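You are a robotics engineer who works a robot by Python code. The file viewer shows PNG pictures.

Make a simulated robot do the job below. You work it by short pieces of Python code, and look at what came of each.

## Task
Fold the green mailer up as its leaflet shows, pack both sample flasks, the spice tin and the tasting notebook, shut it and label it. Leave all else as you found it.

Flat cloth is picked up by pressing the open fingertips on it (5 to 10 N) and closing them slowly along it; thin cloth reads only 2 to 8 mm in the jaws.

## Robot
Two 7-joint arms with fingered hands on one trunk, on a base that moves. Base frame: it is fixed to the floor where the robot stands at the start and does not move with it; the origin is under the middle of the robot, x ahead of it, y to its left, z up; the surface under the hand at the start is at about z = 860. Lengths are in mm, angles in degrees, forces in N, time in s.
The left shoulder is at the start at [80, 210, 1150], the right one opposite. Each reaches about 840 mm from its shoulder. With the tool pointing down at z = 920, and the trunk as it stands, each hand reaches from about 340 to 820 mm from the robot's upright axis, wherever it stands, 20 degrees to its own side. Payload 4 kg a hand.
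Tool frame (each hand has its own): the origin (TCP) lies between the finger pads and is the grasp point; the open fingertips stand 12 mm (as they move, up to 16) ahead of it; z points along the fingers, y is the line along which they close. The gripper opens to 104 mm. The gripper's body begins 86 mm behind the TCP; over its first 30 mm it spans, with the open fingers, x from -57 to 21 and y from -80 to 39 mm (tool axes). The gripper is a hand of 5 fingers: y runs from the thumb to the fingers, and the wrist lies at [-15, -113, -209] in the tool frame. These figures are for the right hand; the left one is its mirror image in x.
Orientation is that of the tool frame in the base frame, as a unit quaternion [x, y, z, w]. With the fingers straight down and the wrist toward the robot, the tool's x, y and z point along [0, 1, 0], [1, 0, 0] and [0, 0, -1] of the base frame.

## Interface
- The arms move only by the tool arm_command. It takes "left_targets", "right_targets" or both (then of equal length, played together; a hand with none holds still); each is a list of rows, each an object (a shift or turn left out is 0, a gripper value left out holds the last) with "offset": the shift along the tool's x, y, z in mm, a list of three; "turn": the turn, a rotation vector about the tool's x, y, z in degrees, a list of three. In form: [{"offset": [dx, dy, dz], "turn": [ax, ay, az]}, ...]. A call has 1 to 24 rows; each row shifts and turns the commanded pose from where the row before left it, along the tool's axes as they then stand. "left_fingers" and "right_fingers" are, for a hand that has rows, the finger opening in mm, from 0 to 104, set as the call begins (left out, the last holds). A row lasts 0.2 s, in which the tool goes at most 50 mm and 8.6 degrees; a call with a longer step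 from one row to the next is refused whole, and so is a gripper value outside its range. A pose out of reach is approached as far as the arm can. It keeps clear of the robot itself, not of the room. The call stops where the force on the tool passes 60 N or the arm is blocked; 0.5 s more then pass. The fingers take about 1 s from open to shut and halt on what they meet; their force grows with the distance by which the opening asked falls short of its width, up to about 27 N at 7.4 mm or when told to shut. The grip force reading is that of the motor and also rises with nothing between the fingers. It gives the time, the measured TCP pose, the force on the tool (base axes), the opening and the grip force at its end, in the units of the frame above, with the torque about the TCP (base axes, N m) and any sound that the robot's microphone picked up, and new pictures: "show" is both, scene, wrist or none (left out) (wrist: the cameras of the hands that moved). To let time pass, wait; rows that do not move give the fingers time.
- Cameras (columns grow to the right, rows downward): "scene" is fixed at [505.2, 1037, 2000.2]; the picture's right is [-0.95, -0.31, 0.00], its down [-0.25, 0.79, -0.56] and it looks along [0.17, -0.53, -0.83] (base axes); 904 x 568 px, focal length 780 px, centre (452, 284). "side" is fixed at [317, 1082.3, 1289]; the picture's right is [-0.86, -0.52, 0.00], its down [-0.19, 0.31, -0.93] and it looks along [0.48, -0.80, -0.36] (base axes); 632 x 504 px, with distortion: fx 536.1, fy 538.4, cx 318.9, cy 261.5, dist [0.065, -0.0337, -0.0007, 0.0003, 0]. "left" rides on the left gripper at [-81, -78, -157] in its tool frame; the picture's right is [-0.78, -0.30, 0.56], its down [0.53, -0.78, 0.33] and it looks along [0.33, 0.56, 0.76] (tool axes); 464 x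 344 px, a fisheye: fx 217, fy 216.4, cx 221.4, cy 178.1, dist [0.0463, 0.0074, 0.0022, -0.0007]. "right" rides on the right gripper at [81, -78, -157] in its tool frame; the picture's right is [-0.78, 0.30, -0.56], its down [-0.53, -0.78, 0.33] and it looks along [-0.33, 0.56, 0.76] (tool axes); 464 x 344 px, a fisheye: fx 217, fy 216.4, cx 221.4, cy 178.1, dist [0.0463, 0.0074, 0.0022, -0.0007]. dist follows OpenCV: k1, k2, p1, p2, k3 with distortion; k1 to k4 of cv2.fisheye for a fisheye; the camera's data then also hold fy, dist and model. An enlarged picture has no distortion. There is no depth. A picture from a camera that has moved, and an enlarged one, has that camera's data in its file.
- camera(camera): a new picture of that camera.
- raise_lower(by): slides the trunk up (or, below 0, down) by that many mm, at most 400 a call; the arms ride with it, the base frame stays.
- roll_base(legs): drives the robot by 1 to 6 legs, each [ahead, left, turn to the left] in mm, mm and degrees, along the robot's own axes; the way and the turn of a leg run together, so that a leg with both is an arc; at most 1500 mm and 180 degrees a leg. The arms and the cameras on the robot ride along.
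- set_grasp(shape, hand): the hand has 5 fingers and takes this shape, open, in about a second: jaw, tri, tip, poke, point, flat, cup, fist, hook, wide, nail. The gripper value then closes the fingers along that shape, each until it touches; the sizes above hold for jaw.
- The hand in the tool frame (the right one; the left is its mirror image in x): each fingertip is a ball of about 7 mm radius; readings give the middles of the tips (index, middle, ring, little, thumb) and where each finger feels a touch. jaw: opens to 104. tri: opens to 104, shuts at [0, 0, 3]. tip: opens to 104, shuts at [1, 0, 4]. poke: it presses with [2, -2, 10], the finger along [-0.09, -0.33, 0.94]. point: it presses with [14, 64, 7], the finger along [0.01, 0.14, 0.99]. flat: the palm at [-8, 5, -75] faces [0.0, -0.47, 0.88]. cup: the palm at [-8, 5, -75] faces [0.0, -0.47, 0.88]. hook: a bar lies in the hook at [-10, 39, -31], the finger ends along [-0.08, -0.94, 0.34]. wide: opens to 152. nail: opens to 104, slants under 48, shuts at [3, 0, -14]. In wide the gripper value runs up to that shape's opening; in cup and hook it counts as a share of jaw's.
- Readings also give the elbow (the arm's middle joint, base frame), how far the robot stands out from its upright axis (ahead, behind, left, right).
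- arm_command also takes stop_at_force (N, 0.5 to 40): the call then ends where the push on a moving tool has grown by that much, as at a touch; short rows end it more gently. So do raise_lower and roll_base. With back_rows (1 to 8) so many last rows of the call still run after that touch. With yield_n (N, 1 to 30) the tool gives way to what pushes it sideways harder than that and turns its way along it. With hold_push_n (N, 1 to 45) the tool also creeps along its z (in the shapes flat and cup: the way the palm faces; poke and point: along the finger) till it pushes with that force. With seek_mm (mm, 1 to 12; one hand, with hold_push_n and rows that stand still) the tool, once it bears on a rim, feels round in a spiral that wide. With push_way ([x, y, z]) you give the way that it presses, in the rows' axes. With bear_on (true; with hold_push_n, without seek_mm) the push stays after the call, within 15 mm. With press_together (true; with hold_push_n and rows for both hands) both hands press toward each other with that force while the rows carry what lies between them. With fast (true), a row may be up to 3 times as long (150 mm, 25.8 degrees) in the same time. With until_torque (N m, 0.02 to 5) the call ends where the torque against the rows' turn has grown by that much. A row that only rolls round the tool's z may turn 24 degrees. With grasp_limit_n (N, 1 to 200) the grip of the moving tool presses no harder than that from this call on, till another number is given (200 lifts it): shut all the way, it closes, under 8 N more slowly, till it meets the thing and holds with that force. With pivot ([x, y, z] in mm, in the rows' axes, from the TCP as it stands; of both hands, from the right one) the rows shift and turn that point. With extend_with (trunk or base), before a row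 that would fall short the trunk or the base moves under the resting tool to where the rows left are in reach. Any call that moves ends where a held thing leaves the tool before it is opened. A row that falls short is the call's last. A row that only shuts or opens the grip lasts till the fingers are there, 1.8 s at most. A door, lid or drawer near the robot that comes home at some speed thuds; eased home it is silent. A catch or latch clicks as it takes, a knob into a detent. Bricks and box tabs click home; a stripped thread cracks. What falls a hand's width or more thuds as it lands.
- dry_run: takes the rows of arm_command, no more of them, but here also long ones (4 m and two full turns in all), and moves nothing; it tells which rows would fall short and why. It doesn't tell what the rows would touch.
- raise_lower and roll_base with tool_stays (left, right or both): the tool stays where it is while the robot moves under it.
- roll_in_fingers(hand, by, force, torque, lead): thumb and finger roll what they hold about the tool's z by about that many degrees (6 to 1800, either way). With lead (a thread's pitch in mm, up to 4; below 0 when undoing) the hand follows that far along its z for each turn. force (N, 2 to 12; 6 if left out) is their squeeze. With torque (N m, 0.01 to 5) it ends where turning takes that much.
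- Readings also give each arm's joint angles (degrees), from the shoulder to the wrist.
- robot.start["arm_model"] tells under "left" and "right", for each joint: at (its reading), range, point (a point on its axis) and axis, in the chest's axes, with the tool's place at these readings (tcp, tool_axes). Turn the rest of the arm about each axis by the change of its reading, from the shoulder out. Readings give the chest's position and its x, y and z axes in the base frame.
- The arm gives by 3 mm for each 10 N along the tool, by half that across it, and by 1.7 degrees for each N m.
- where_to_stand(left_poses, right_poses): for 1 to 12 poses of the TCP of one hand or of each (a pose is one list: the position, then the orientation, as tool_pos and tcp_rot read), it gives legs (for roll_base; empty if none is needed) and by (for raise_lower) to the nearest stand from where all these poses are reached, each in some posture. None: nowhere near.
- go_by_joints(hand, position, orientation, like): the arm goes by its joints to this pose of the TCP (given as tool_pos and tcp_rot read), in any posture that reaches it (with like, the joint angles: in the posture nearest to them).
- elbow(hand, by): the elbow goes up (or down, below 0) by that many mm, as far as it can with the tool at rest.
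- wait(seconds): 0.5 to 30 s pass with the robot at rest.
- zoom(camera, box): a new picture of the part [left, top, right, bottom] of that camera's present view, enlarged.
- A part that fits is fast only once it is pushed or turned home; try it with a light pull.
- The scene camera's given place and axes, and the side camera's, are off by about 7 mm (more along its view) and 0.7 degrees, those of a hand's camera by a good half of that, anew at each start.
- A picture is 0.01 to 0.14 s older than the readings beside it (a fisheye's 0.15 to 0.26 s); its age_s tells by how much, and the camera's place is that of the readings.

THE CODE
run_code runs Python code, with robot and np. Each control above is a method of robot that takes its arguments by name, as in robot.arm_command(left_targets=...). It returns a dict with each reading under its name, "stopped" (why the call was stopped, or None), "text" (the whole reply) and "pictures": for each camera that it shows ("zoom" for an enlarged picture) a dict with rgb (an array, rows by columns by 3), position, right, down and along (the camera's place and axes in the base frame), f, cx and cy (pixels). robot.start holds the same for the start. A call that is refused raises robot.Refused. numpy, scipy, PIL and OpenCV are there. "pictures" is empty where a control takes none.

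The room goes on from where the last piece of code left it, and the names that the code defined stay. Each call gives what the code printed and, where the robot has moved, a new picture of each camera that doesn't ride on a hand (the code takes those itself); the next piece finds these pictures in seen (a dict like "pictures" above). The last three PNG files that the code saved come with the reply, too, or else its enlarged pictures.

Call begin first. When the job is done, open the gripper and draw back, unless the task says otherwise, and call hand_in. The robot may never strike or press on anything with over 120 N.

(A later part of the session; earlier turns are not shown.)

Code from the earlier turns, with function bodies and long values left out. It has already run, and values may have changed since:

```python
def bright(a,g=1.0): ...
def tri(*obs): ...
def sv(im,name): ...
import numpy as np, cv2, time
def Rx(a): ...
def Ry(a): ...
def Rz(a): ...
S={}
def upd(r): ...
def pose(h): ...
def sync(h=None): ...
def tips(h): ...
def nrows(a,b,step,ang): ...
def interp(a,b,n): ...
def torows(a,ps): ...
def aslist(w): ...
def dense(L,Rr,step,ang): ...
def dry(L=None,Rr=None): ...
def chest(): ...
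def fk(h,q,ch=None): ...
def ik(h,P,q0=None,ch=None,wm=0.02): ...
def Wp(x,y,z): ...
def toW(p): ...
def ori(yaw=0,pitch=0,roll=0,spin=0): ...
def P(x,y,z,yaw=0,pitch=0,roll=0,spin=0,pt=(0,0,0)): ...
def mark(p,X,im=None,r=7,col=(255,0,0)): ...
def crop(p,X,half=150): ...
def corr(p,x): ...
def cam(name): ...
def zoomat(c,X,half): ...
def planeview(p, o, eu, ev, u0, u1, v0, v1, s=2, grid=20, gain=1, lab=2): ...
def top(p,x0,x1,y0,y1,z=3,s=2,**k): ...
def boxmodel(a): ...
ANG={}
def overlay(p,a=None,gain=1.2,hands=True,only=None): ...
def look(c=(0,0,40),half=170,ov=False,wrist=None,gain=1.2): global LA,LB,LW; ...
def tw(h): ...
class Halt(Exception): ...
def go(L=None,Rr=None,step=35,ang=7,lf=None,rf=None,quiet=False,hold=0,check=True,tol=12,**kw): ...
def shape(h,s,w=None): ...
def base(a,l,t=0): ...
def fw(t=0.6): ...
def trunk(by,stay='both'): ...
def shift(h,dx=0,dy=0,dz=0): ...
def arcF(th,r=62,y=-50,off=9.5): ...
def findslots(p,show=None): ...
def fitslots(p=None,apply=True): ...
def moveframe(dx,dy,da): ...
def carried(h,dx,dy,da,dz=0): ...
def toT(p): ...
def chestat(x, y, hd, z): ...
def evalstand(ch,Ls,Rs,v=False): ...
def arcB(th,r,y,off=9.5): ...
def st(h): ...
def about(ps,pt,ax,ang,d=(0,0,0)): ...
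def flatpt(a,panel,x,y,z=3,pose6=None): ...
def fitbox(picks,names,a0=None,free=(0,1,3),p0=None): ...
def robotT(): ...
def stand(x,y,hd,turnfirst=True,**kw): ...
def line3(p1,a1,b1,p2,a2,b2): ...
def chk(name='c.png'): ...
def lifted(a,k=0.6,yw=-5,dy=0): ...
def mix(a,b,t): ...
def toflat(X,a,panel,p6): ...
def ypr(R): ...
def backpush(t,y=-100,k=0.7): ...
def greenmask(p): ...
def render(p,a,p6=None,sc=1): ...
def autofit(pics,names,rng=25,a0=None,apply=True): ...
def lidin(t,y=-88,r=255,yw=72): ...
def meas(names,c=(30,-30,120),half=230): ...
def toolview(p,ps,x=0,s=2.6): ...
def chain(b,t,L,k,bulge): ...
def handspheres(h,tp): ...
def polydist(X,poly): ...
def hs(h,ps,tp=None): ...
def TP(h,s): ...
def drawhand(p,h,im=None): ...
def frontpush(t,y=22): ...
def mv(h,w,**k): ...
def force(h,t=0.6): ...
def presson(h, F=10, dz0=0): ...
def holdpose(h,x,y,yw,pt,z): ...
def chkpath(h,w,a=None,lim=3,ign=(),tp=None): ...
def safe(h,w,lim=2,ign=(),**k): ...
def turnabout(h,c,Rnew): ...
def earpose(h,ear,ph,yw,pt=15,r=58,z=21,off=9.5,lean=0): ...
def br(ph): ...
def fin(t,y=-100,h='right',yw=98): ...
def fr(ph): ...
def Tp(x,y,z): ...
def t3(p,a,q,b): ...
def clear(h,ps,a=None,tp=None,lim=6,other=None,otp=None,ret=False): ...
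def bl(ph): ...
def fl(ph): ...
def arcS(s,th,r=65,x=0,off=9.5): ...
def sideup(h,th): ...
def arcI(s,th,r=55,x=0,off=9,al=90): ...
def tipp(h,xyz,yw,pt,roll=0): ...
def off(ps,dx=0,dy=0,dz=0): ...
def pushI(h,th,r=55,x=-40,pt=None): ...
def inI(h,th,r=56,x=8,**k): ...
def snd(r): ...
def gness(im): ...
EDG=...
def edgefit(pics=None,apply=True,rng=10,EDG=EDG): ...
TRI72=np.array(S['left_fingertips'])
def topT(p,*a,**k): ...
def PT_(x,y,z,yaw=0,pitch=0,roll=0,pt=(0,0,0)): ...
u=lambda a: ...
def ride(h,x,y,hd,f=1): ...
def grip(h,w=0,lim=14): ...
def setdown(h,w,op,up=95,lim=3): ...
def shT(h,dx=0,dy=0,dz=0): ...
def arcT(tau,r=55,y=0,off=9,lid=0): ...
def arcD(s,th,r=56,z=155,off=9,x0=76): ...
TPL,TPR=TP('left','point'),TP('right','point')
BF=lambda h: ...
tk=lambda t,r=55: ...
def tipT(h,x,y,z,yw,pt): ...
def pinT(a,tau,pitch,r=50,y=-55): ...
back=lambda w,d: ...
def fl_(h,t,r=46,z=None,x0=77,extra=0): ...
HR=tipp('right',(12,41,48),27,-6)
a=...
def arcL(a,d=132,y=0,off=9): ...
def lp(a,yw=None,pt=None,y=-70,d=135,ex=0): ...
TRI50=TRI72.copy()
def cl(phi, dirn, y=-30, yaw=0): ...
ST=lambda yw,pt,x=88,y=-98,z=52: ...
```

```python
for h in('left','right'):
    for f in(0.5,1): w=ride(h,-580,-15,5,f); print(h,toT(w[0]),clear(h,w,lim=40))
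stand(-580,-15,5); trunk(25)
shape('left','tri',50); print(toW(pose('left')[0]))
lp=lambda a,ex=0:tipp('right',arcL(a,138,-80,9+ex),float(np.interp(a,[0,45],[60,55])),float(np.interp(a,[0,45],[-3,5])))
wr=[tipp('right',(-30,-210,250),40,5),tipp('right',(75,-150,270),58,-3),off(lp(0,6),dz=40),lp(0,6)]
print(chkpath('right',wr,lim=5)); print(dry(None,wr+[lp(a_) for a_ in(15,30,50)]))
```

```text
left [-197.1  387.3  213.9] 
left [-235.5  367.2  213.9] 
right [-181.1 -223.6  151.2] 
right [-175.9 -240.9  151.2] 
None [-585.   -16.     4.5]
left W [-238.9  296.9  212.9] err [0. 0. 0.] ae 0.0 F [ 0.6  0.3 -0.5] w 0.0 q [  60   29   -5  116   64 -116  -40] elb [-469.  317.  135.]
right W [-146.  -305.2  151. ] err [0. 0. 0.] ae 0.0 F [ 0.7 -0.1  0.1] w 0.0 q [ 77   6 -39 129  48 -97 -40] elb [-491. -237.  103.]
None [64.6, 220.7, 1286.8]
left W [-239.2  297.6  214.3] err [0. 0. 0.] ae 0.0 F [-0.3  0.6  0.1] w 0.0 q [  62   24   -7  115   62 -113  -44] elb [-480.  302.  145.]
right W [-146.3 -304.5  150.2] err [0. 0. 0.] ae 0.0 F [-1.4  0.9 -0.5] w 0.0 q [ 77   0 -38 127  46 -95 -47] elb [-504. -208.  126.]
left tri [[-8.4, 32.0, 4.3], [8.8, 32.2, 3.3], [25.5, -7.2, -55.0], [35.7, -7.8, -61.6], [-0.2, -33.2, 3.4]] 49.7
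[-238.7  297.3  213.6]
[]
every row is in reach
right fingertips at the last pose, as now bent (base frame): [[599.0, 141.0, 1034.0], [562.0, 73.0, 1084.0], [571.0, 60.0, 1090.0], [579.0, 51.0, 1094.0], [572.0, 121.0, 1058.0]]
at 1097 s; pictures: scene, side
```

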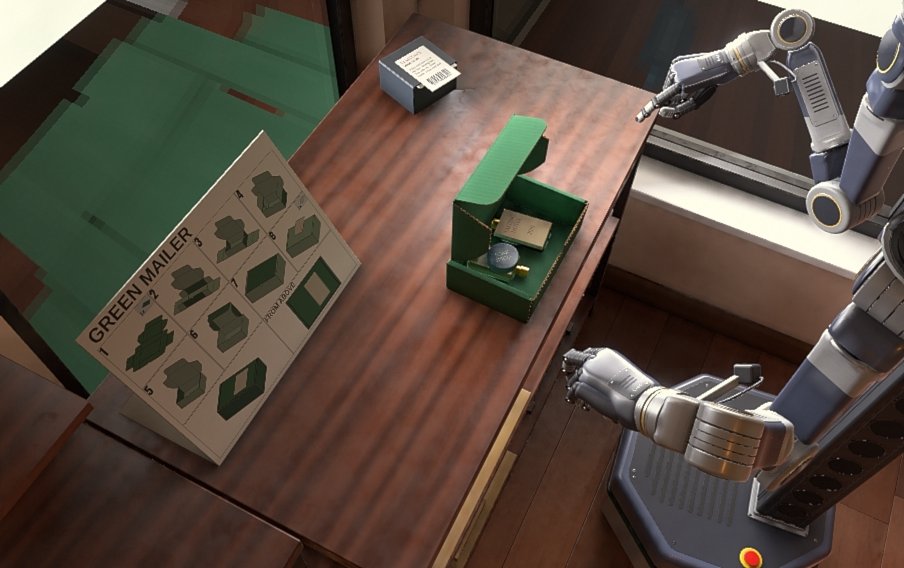

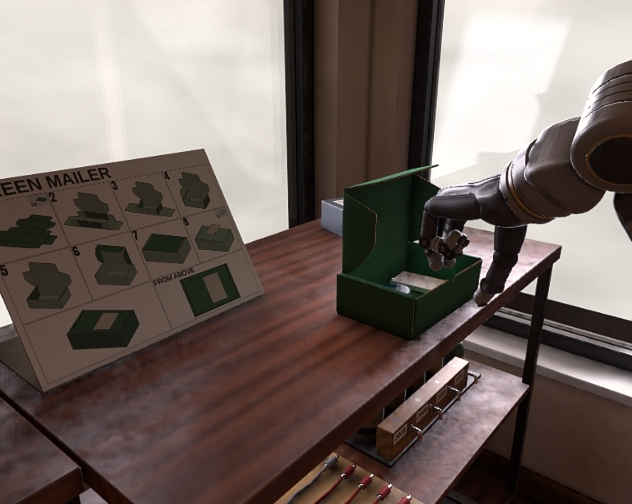

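```python
lp=lambda a,ex=0:tipp('right',arcL(a,138,-40,9+ex),float(np.interp(a,[0,45],[55,55])),float(np.interp(a,[0,45],[-5,3])))
wr=[tipp('right',(-30,-210,250),40,5),tipp('right',(70,-120,280),52,-3),off(lp(0,6),dz=45),lp(0,6)]
print(chkpath('right',wr,lim=5)); print(dry(None,wr+[lp(a_) for a_ in(15,30,50)]))
mv('right',wr[:3]); mv('right',wr[3],step=8,stop_at_force=2,quiet=True)
for seq in ([2,8,14],[20,25],[30]):
    r=mv('right',[lp(a_) for a_ in seq],step=6,stop_at_force=4,quiet=True); snd(r); fw(0.8); print(tw('right')[0],S['right_mean force'])
    if r['stopped']: break
ANG['Lid']=28; edgefit()
look((20,0,110),150,ov=True)
```

```text
[]
every row is in reach
right fingertips at the last pose, as now bent (base frame): [[607.0, 180.0, 1034.0], [571.0, 113.0, 1087.0], [580.0, 101.0, 1093.0], [588.0, 92.0, 1097.0], [580.0, 161.0, 1059.0]]
right W [ 66.  -96.2 266.1] err [-1.4  1.6 -0.1] ae 0.5 F [0.2 0.  0.9] w 0.0 q [ 15  74 -43  62  58 -88 -16] elb [-209. -283.  329.]
left F [ 0.3  0.3 -0.5] T [0.02, 0.0, -0.02] []
right F [ 0.9 -0.4  0. ] T [0.01, -0.06, -0.04] [('right_touch', [[18.8, 58.5, 0.5], None, None, None, None])]
[ 50.5 -39.6 215.4] [1.0, -0.77, 0.42]
left F [ 0.   0.  -0.1] T [-0.0, 0.06, 0.01] []
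right F [0.8 1.  0.8] T [0.07, -0.04, -0.06] [('right_touch', [[18.0, 59.9, 1.0], None, None, None, None])]
[ 26.3 -40.  207.1] [1.41, 0.09, 1.13]
left F [ 0.2 -0.8 -0.8] T [-0.02, -0.0, -0.01] []
right F [1.2 0.6 0.6] T [0.09, -0.0, -0.08] [('right_touch', [[17.6, 59.7, 1.6], None, None, None, None])]
[ 14.  -40.2 204.5] [1.38, -0.63, 1.14]
edgefit [-12.7   1.1  -4. ] n 64 med res 0.56
box in table frame [-27.3  55.3   0. ] -7.2
at 1110 s; pictures: scene, side, a.png, b.png
```

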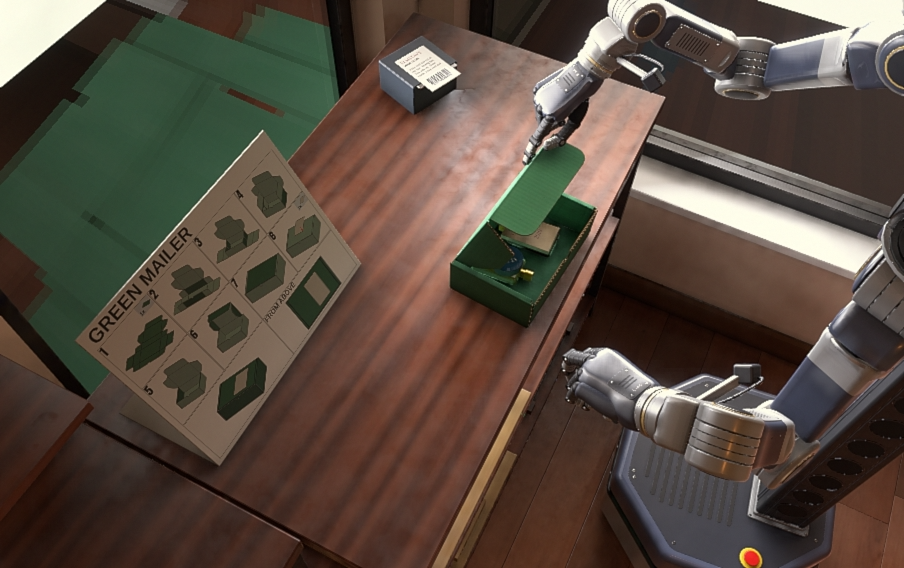

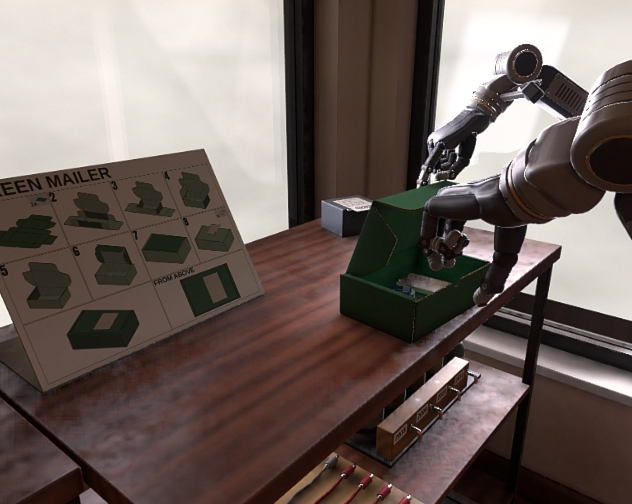

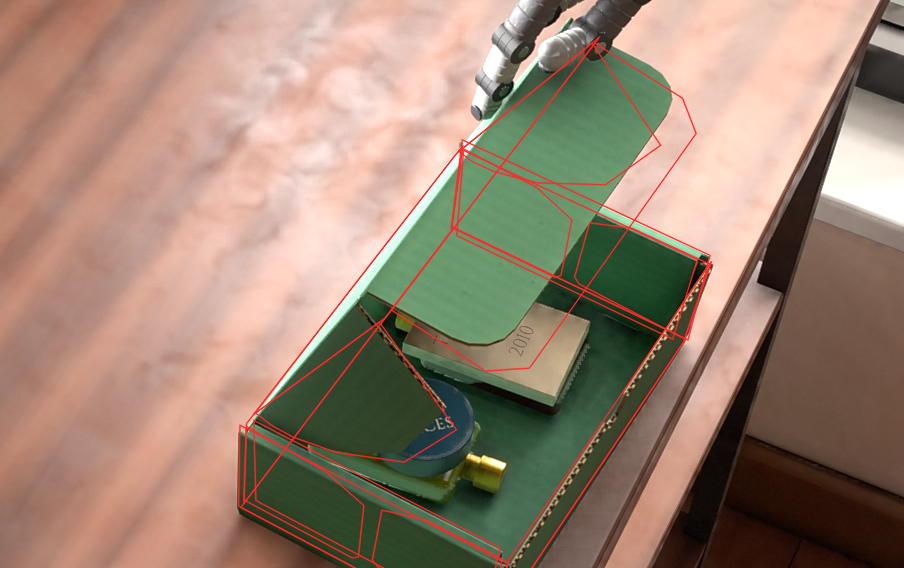

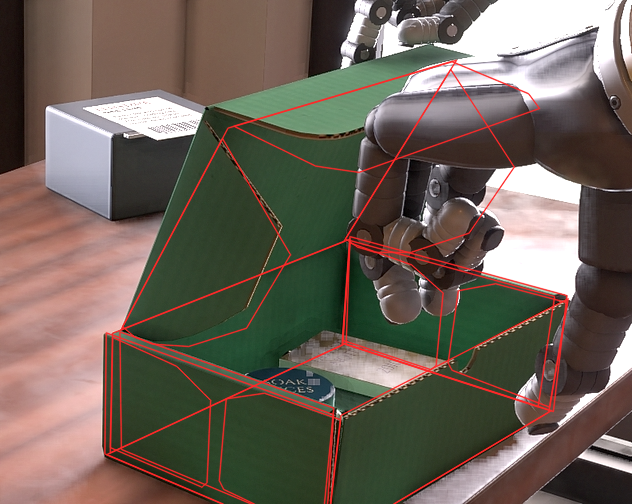

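```python
edgefit()
a,_=fitbox([(LB,205,108,'Lid',302,108),(LB,283,223,'Dl',272,174),(LB,246,309,'Dl',218,174),(LA,362,295,'Lid',302,108),(LA,447,408,'Dl',272,174)],['Lid','Dl'],free=()); ANG.update(Lid=a['Lid'],Dl=a['Dl'])
FS=lambda x:P(x,-25,52,0,42,pt=(0,32,4))
wl=[P(-190,150,130,-10,30),FS(-125),FS(-92)]
print(chkpath('left',wl,lim=6)); print(dry(wl,None)); print(toW(tips('right'))[0])
```

```text
edgefit [-0.3  0.3 -0.1] n 65 med res 0.62
box in table frame [-27.5  55.6   0. ] -7.2
{'Lid': 21.8, 'Dl': 91.7} pose [0. 0. 0. 0. 0. 0.] res [ 0.8  1.1 -1.   2.  -0.4 -0.5 -0.5  0.3 -0.7 -2.2]
[(1.5, 'mid2', 'F', '33/34'), (1.5, 'mid3', 'F', '33/34'), (4.1, 'idx3', 'F', '33/34'), (4.7, 'idx2', 'F', '33/34')]
every row is in reach
left fingertips at the last pose, as now bent (base frame): [[527.0, 210.0, 911.0], [532.0, 227.0, 911.0], [469.0, 259.0, 929.0], [467.0, 271.0, 933.0], [482.0, 230.0, 868.0]]
[ 29.9 -39.6 204.5]
at 1110 s; pictures: scene, side, 1558_zoom.png, 1559_zoom.png
```

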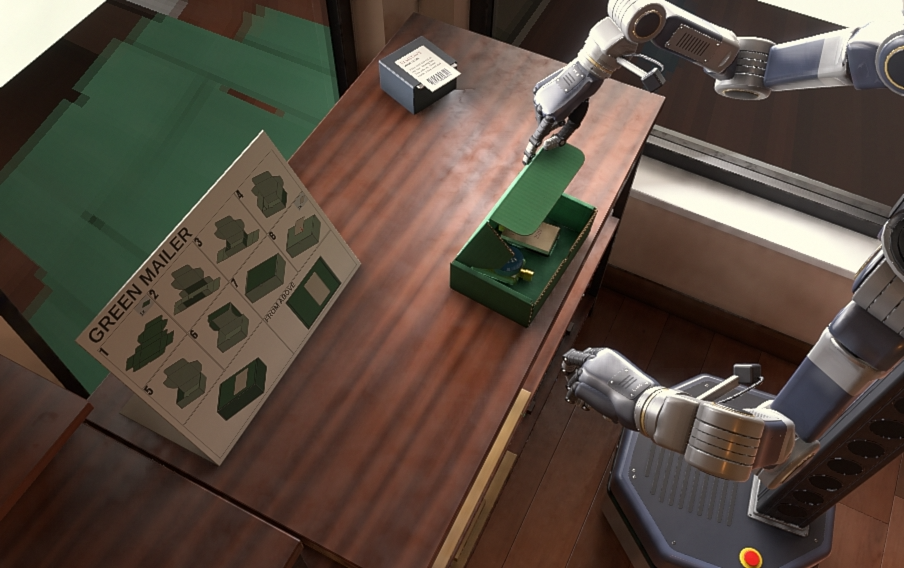

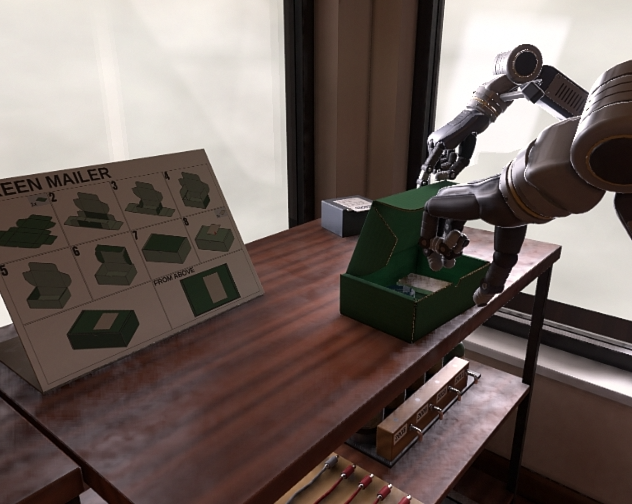

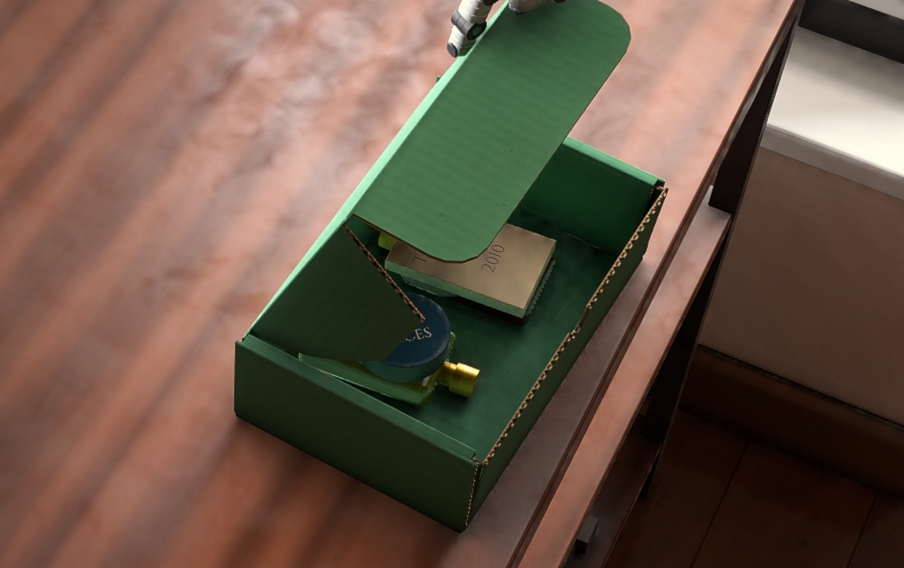

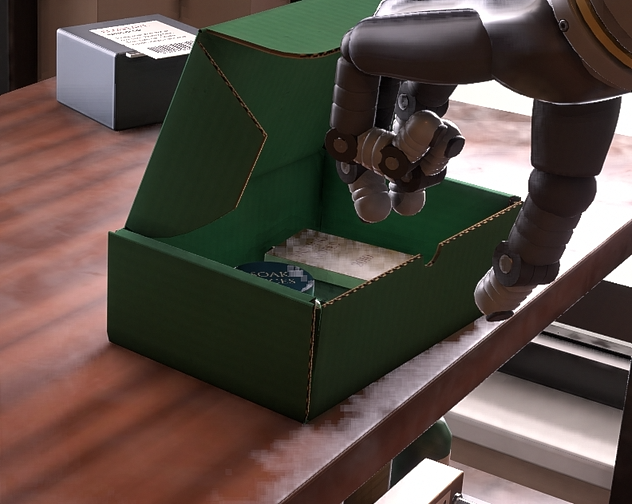

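```python
FS=lambda x:P(x,-42,52,0,42,pt=(0,32,4))
mv('left',[P(-190,150,130,-10,30),FS(-125),FS(-97)]); mv('left',FS(-89),step=3,stop_at_force=3,quiet=True); fw(0.5)
lp=lambda a,ex=0:tipp('right',arcL(a,134,-42,9+ex),57,float(np.interp(a,[0,45],[-5,3])))
for seq in ([26,32],[38,44],[50]):
    r=mv('right',[lp(a_) for a_ in seq],step=6,stop_at_force=4,quiet=True); snd(r); fw(0.8); print(tw('right')[0],S['right_mean force'])
    if r['stopped']: break
ANG['Lid']=48; edgefit(EDG={'scene':EDG['scene'][:2]+[((-5,-119.3,78.5),(-70,-119.3,78.5))],'side':EDG['side']},apply=False)
look((20,0,100),150,ov=True,wrist='left')
```

```text
left W [-125.9  -45.5   35.8] err [-2.5 -3.5  2.2] ae 0.4 F [0.6 0.4 0.3] w 49.7 q [  75  -60  -36   97   79  -44 -138] elb [-581.  -60.  299.]
STOPPED: stopped in row 3 (left hand): the force on the tool changed by as much as was asked; the commanded pose now lies on the row's line, as far along as the tool got
left F [-1.  -0.1  0.2] T [0.04, 0.0, 0.04] [('left_touch', [None, [9.1, 51.1, -2.6], None, None, None])]
right F [1.  0.4 0.9] T [0.04, -0.04, -0.04] [('right_touch', [[17.2, 59.8, 3.2], None, None, None, None])]
left F [-1.  -1.1 -0.2] T [0.02, -0.05, -0.03] [('left_touch', [None, [8.5, 50.3, -1.6], None, None, None])]
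right F [1.8 0.4 0.5] T [0.07, -0.01, -0.1] [('right_touch', [[18.3, 58.3, 3.7], None, None, None, None])]
[ 13.4 -43.  199.2] [1.63, 0.66, 0.61]
left F [-2.2 -0.   0.2] T [0.0, -0.05, 0.04] [('left_touch', [None, [8.8, 50.5, -1.7], None, None, None])]
right F [2.3 0.5 0.3] T [-0.01, -0.0, -0.13] [('right_touch', [[16.7, 60.1, 2.6], None, None, None, None])]
[ -9.7 -42.7 181.6] [2.34, -0.51, 0.23]
left F [-0.8  0.3  0.7] T [-0.02, -0.04, 0.03] [('left_touch', [None, [8.1, 50.9, -2.1], None, None, None])]
right F [ 1.5 -0.3  0.9] T [0.08, -0.01, -0.09] [('right_touch', [[17.4, 60.1, 3.6], None, None, None, None])]
[-20.5 -44.6 171.9] [1.5, -0.33, 0.46]
edgefit [ 0.5 -2.1  0.1] n 60 med res 0.51
at 1123 s; pictures: scene, side, a.png, b.png, c.png
```

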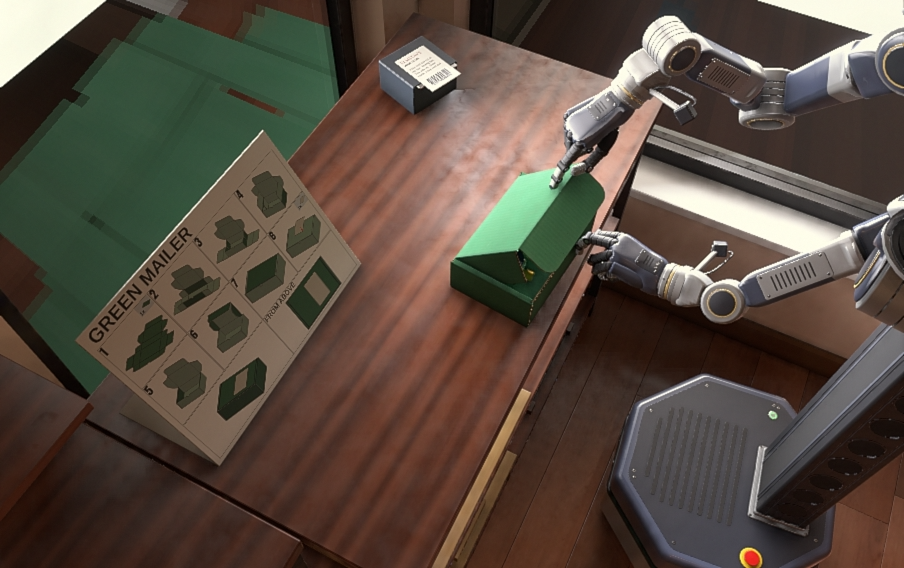

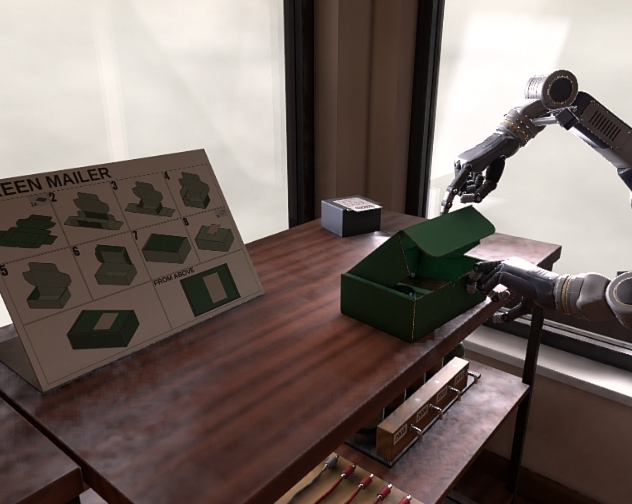

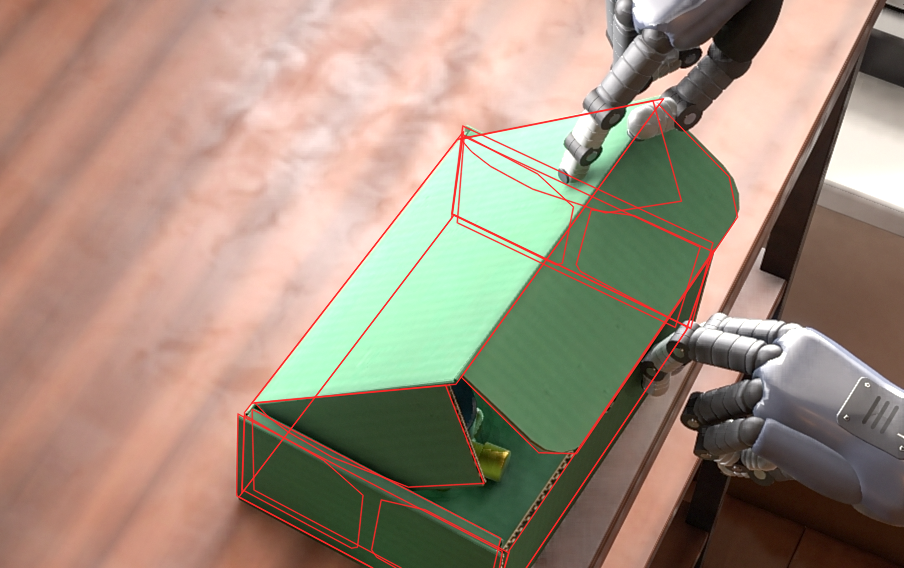

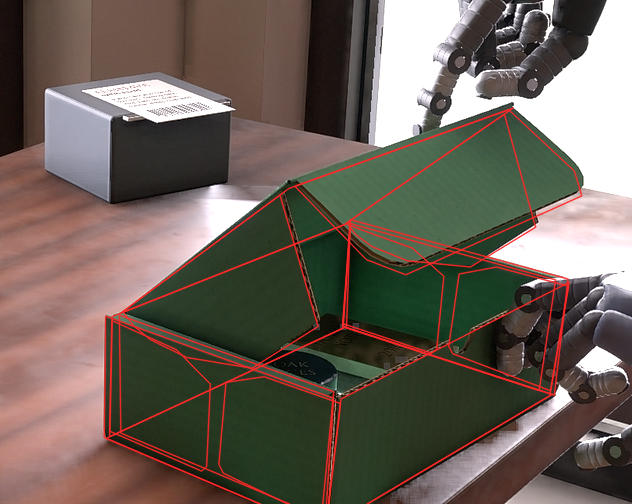

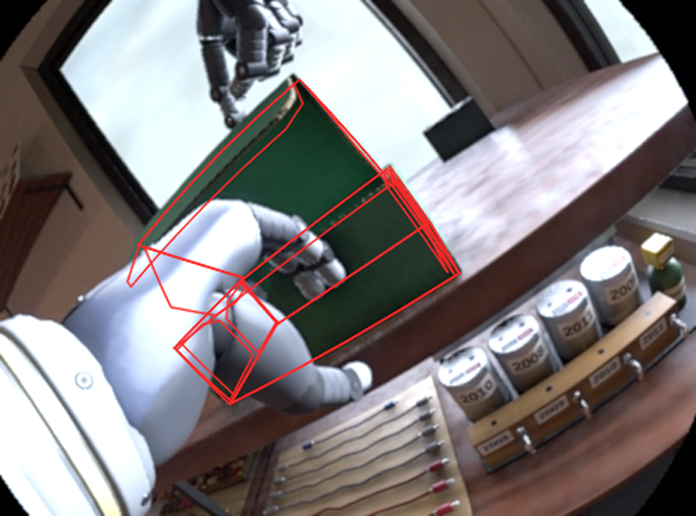

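```python
moveframe(0.3,-1,0); ANG.update(Lid=47.5,T=71)
for y in(30,10,-5):
    print(y,clear('left',cl(42,42,y),ANG,TRI50,12,pose('right'),TPR))
C0=cl(43,42,15)
wl=[FS(-120),P(-170,-10,110,0,30,pt=(0,32,4)),P(-120,15,230,0,8,pt=(0,32,4)),off(C0,dx=8,dz=30),off(C0,dx=4,dz=5)]
print(chkpath('left',wl,lim=6)); print(dry(wl+[cl(42,42,-55),cl(36,55,-55),cl(30,69,-55),cl(22,69,-55)],None))
print(evalstand(chest(),[C0,cl(42,42,-55),cl(36,55,-55),cl(30,69,-55),cl(22,69,-55)],[ST(80,20)],True))
```

```text
box in table frame [-27.4  54.6   0. ] -7.2
30 idx3-Lid:1 mid3-Lid:1 th3-T:3
10 idx3-Lid:1 mid3-Lid:1 th3-T:3
-5 idx3-Lid:1 mid3-Lid:1 th3-T:3 cam-other cam:16
[]
left hand would fall short: row 2, 3, 4, 5, 6, 7, 8 (row 2: the arm would meet the robot's body; short by 68.0 mm and 9.0 degrees; another posture of the arm reaches the last pose; with extend_with the robot looks for a place from which the rows are in reach)
left fingertips at the last pose, as now bent (base frame): [[575.0, 167.0, 991.0], [579.0, 182.0, 991.0], [515.0, 216.0, 1003.0], [513.0, 229.0, 1007.0], [533.0, 186.0, 944.0]]
left e 0.0 mg 25 [ 22.  51. -60.  98.  26. -90.  37.] elbow T [-326.   312.9  232.8] elbow chest [ 281.3  308.  -196.5]
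left e 0.0 mg 27 [ 14.  59. -71.  95.  28. -88.  54.] elbow T [-285.7  296.8  271.7] elbow chest [ 320.1  288.7 -157.6]
left e 0.0 mg 38 [ 23.  40. -79. 106.  -4. -77.  55.] elbow T [-361.1  301.3  197.9] elbow chest [ 245.5  299.3 -231.5]
left e 0.0 mg 42 [  43.   25. -102.  105.  -42.  -56.   70.] elbow T [-447.4  306.8  160.3] elbow chest [ 159.9  311.9 -269.3]
left e 0.0 mg 32 [  50.   26. -115.   99.  -61.  -55.   88.] elbow T [-456.2  320.   163.8] elbow chest [ 152.2  325.7 -265.8]
right e 0.0 mg 37 [ 14.  44.  -4.  40.  60. -78. -89.] elbow T [-293.8 -254.1  200.4] elbow chest [ 267.1 -259.7 -228.5]
(np.float64(0.0031421877375204968), np.float64(24.98644657449833))
at 1123 s; pictures: scene, side
```

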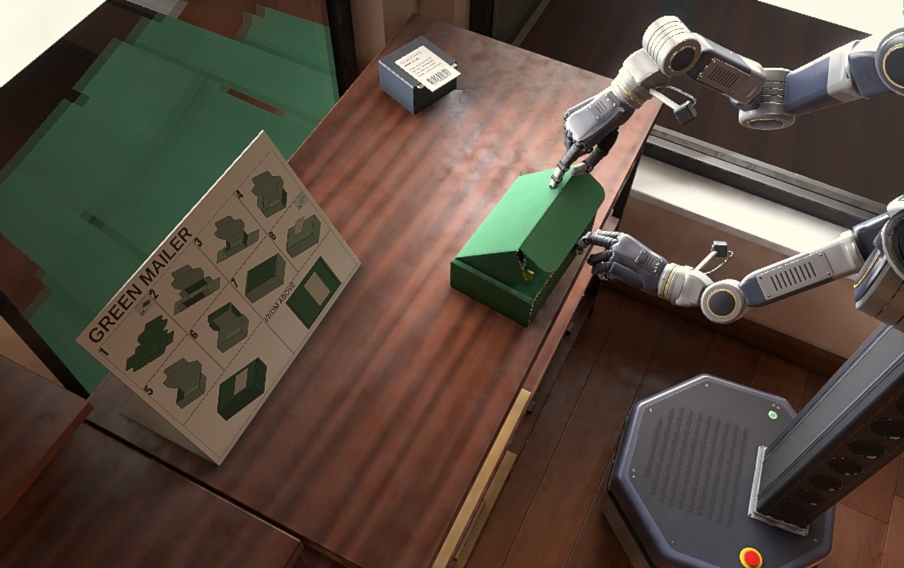

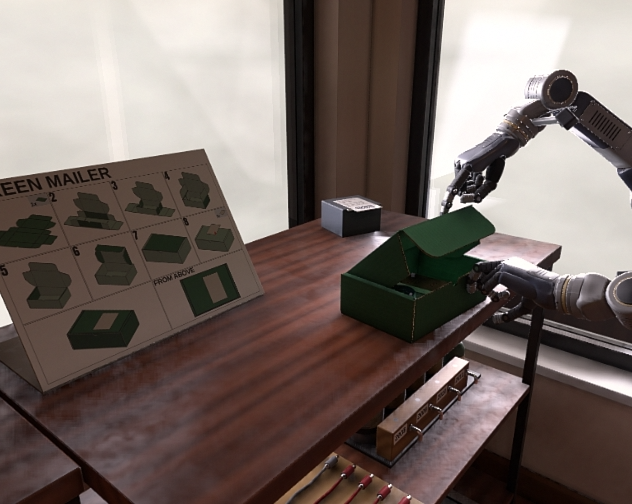

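```python
mv('right',tipp('right',arcL(51,122,-44,9),57,3),step=3,quiet=True,check=False); fw(1.0); print(S['right_mean force'],S['left_mean force'],tw('right')[0])
mv('left',FS(-102),step=4,quiet=True); fw(0.6)
mv('left',[FS(-125),P(-190,150,130,-10,30)]); 
wl=[P(-160,140,215,-10,12),P(-110,50,225,0,5,pt=(0,32,4)),off(C0,dx=8,dz=30),off(C0,dx=4,dz=5)]
print(chkpath('left',wl,lim=6)); print(dry(wl+[cl(42,42,-55),cl(36,55,-55),cl(30,69,-55),cl(22,69,-55)],None))
edgefit(EDG={'scene':EDG['scene'][:2]+[((-5,-119.3,78.5),(-70,-119.3,78.5))],'side':EDG['side']},apply=False)
```

```text
left F [-1.   0.5  0. ] T [0.02, -0.03, 0.0] [('left_touch', [None, [8.2, 51.6, -1.4], None, None, None])]
right F [0.8 0.  2.2] T [0.15, -0.07, 0.0] [('right_touch', [[16.9, 60.9, 3.9], None, None, None, None])]
[0.44, 0.5, 1.8] [-1.21, 0.55, 0.07] [-13.1 -44.5 162.6]
left F [-1.1  0.5  0.7] T [-0.03, 0.0, 0.0] []
right F [1.8 1.1 0.5] T [0.04, 0.02, -0.02] [('right_touch', [[17.4, 59.6, 4.5], None, None, None, None])]
left W [-189.9  153.5  131.7] err [0.1 3.5 1.7] ae 0.4 F [-0.1  0.4  0.1] w 49.6 q [ 84 -24 -38 125  49 -82 -70] elb [-535.   61.  163.]
[]
every row is in reach
left fingertips at the last pose, as now bent (base frame): [[575.0, 167.0, 991.0], [579.0, 183.0, 991.0], [516.0, 216.0, 1003.0], [513.0, 229.0, 1007.0], [533.0, 186.0, 944.0]]
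edgefit [ 0.2 -1.2  0. ] n 60 med res 0.48
at 1129 s; pictures: scene, side, 1592_zoom.png, 1593_zoom.png
```

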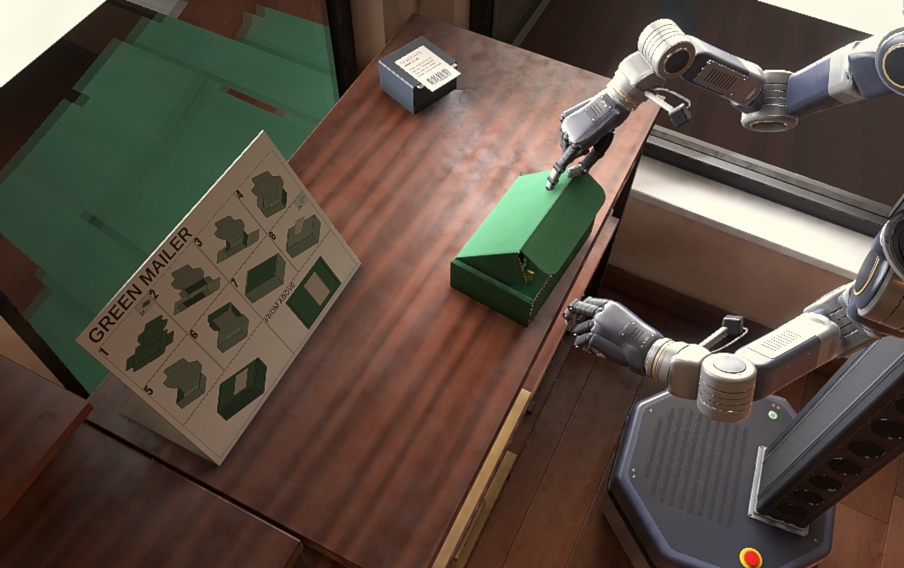

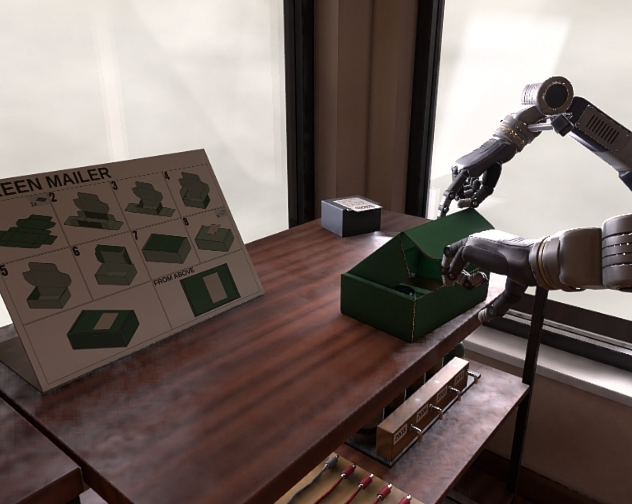

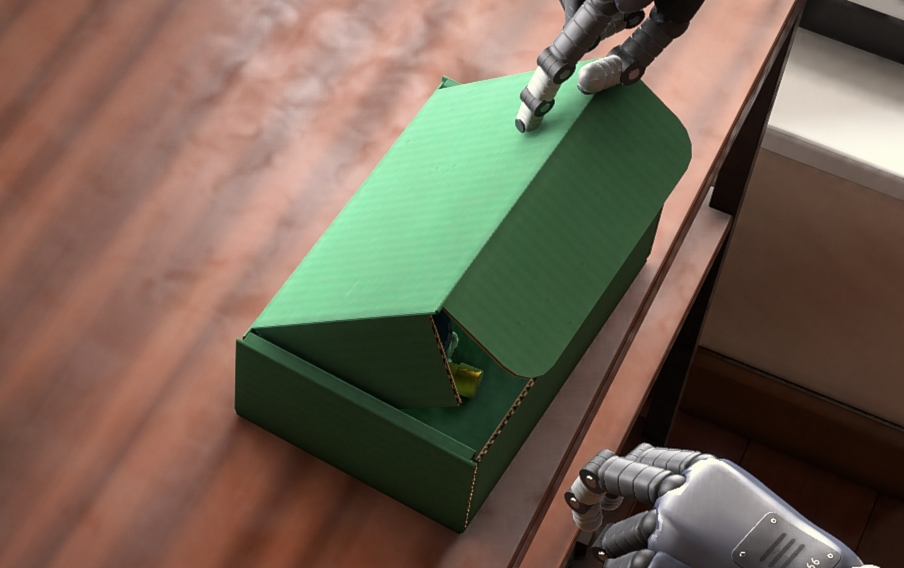

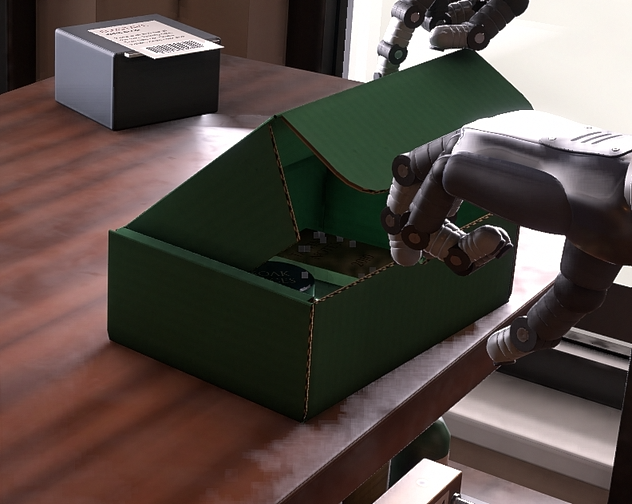

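```python
ANG['Lid']=48.7
C0=cl(39,39,15)
wl=[P(-160,140,215,-10,12),P(-110,50,225,0,5,pt=(0,32,4)),off(C0,dx=4,dz=35),off(C0,dx=2,dz=14)]
print(chkpath('left',wl,lim=4))
mv('left',wl)
r=mv('left',C0,step=3,stop_at_force=4,quiet=True); fw(0.8); print(tw('left')[[0,1,4]])
look((0,0,120),120,ov=False,wrist='left')
```

```text
[]
left W [-44.3  14.3 181.6] err [ 0.7 -0.7  0.9] ae 0.2 F [ 0.1  0.  -0.4] w 49.6 q [ 19  48 -56 100  22 -93  36] elb [-328.  302.  221.]
left F [0. 0. 1.] T [0.02, -0.01, 0.01] [('left_touch', [None, [6.2, 29.7, 11.5], None, None, None])]
right F [0.4 0.7 0.1] T [0.0, 0.02, -0.01] []
[[-14.7   8.5 161.6]
 [-14.6  26.2 161.8]
 [-79.9  16.4 162.3]]
at 1134 s; pictures: scene, side, a.png, b.png, c.png
```

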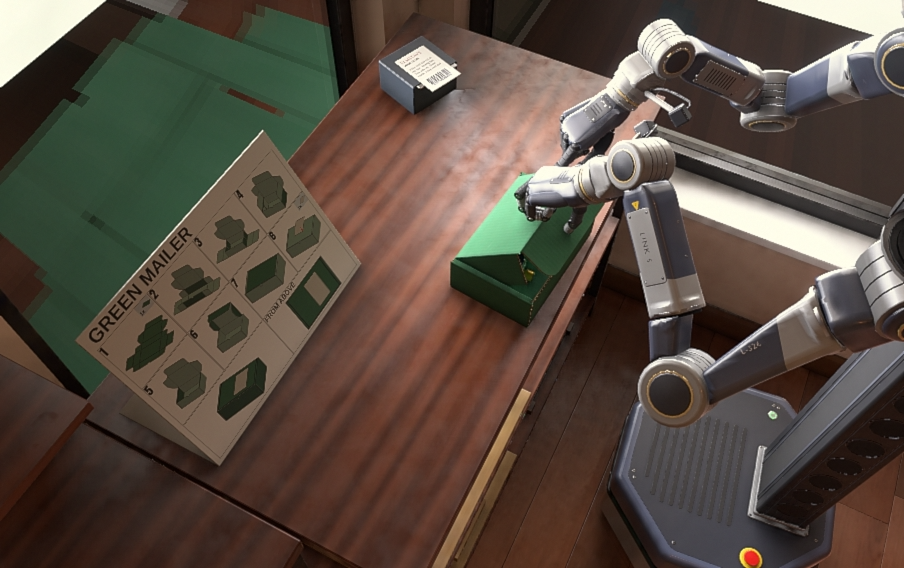

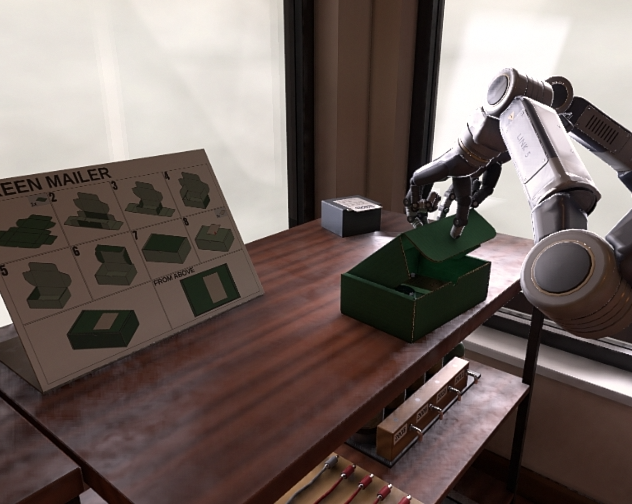

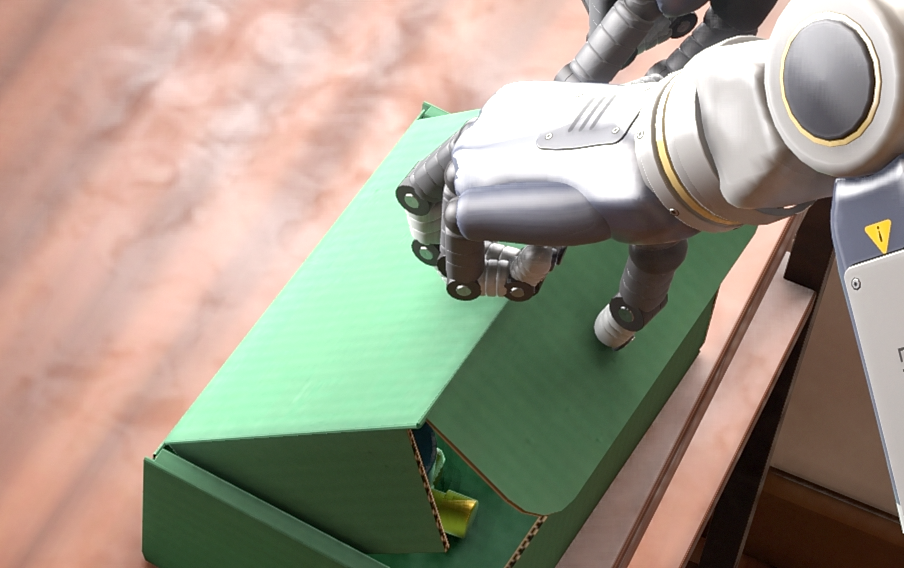

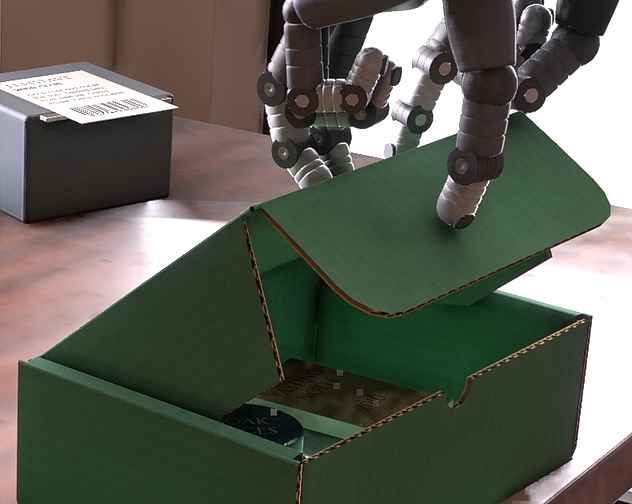

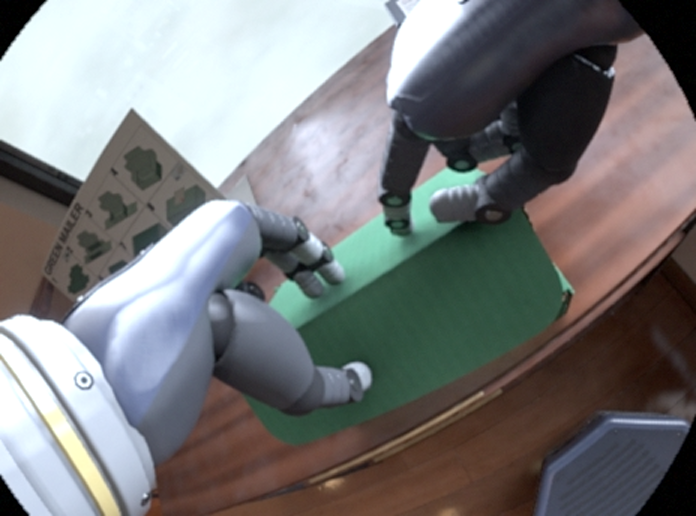

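```python
ANG['Lid']=50
wr=[shift('right',dx=12,dy=-15,dz=15),tipp('right',(60,-140,160),65,10),tipp('right',(102,-125,85),78,20),ST(80,20,97)]
print(chkpath('right',wr,lim=5)); mv('right',wr)
r=mv('right',ST(80,20,87.5),step=3,stop_at_force=1.5,quiet=True); fw(0.5); print(tw('right')[0])
r=mv('left',cl(39,39,-48),step=6,stop_at_force=4,quiet=True); fw(0.5); print(tw('left')[[0,1,4]])
E2={'scene':EDG['scene'][:2],'side':EDG['side']}
edgefit(EDG=E2,apply=False)
look((-20,0,110),130,ov=True,wrist='right')
```

```text
[]
right W [  99.5 -157.7   31.5] err [-0.6 -0.2 -0.2] ae 0.6 F [0.2 0.8 0.7] w 0.0 q [ 25  48 -36  38  85 -69 -88] elb [-294. -304.  218.]
left F [ 1.3 -0.9 -0.6] T [0.01, -0.02, -0.02] [('left_touch', [None, [9.3, 29.5, 11.7], None, None, None])]
right F [0.6 0.4 1. ] T [-0.01, -0.03, 0.01] []
[ 88.1 -97.6  52.2]
left F [0.6 0.8 1.2] T [-0.02, -0.05, -0.03] [('left_touch', [None, [7.2, 30.8, 11.8], None, None, None])]
right F [ 0.3  0.2 -0.8] T [0.02, -0.0, 0.02] []
[[-13.3 -55.2 163.3]
 [-13.8 -38.6 163.3]
 [-78.5 -47.9 163.8]]
edgefit [ 0.1 -1.1  0. ] n 60 med res 0.50
at 1143 s; pictures: scene, side, a.png, b.png, c.png
```

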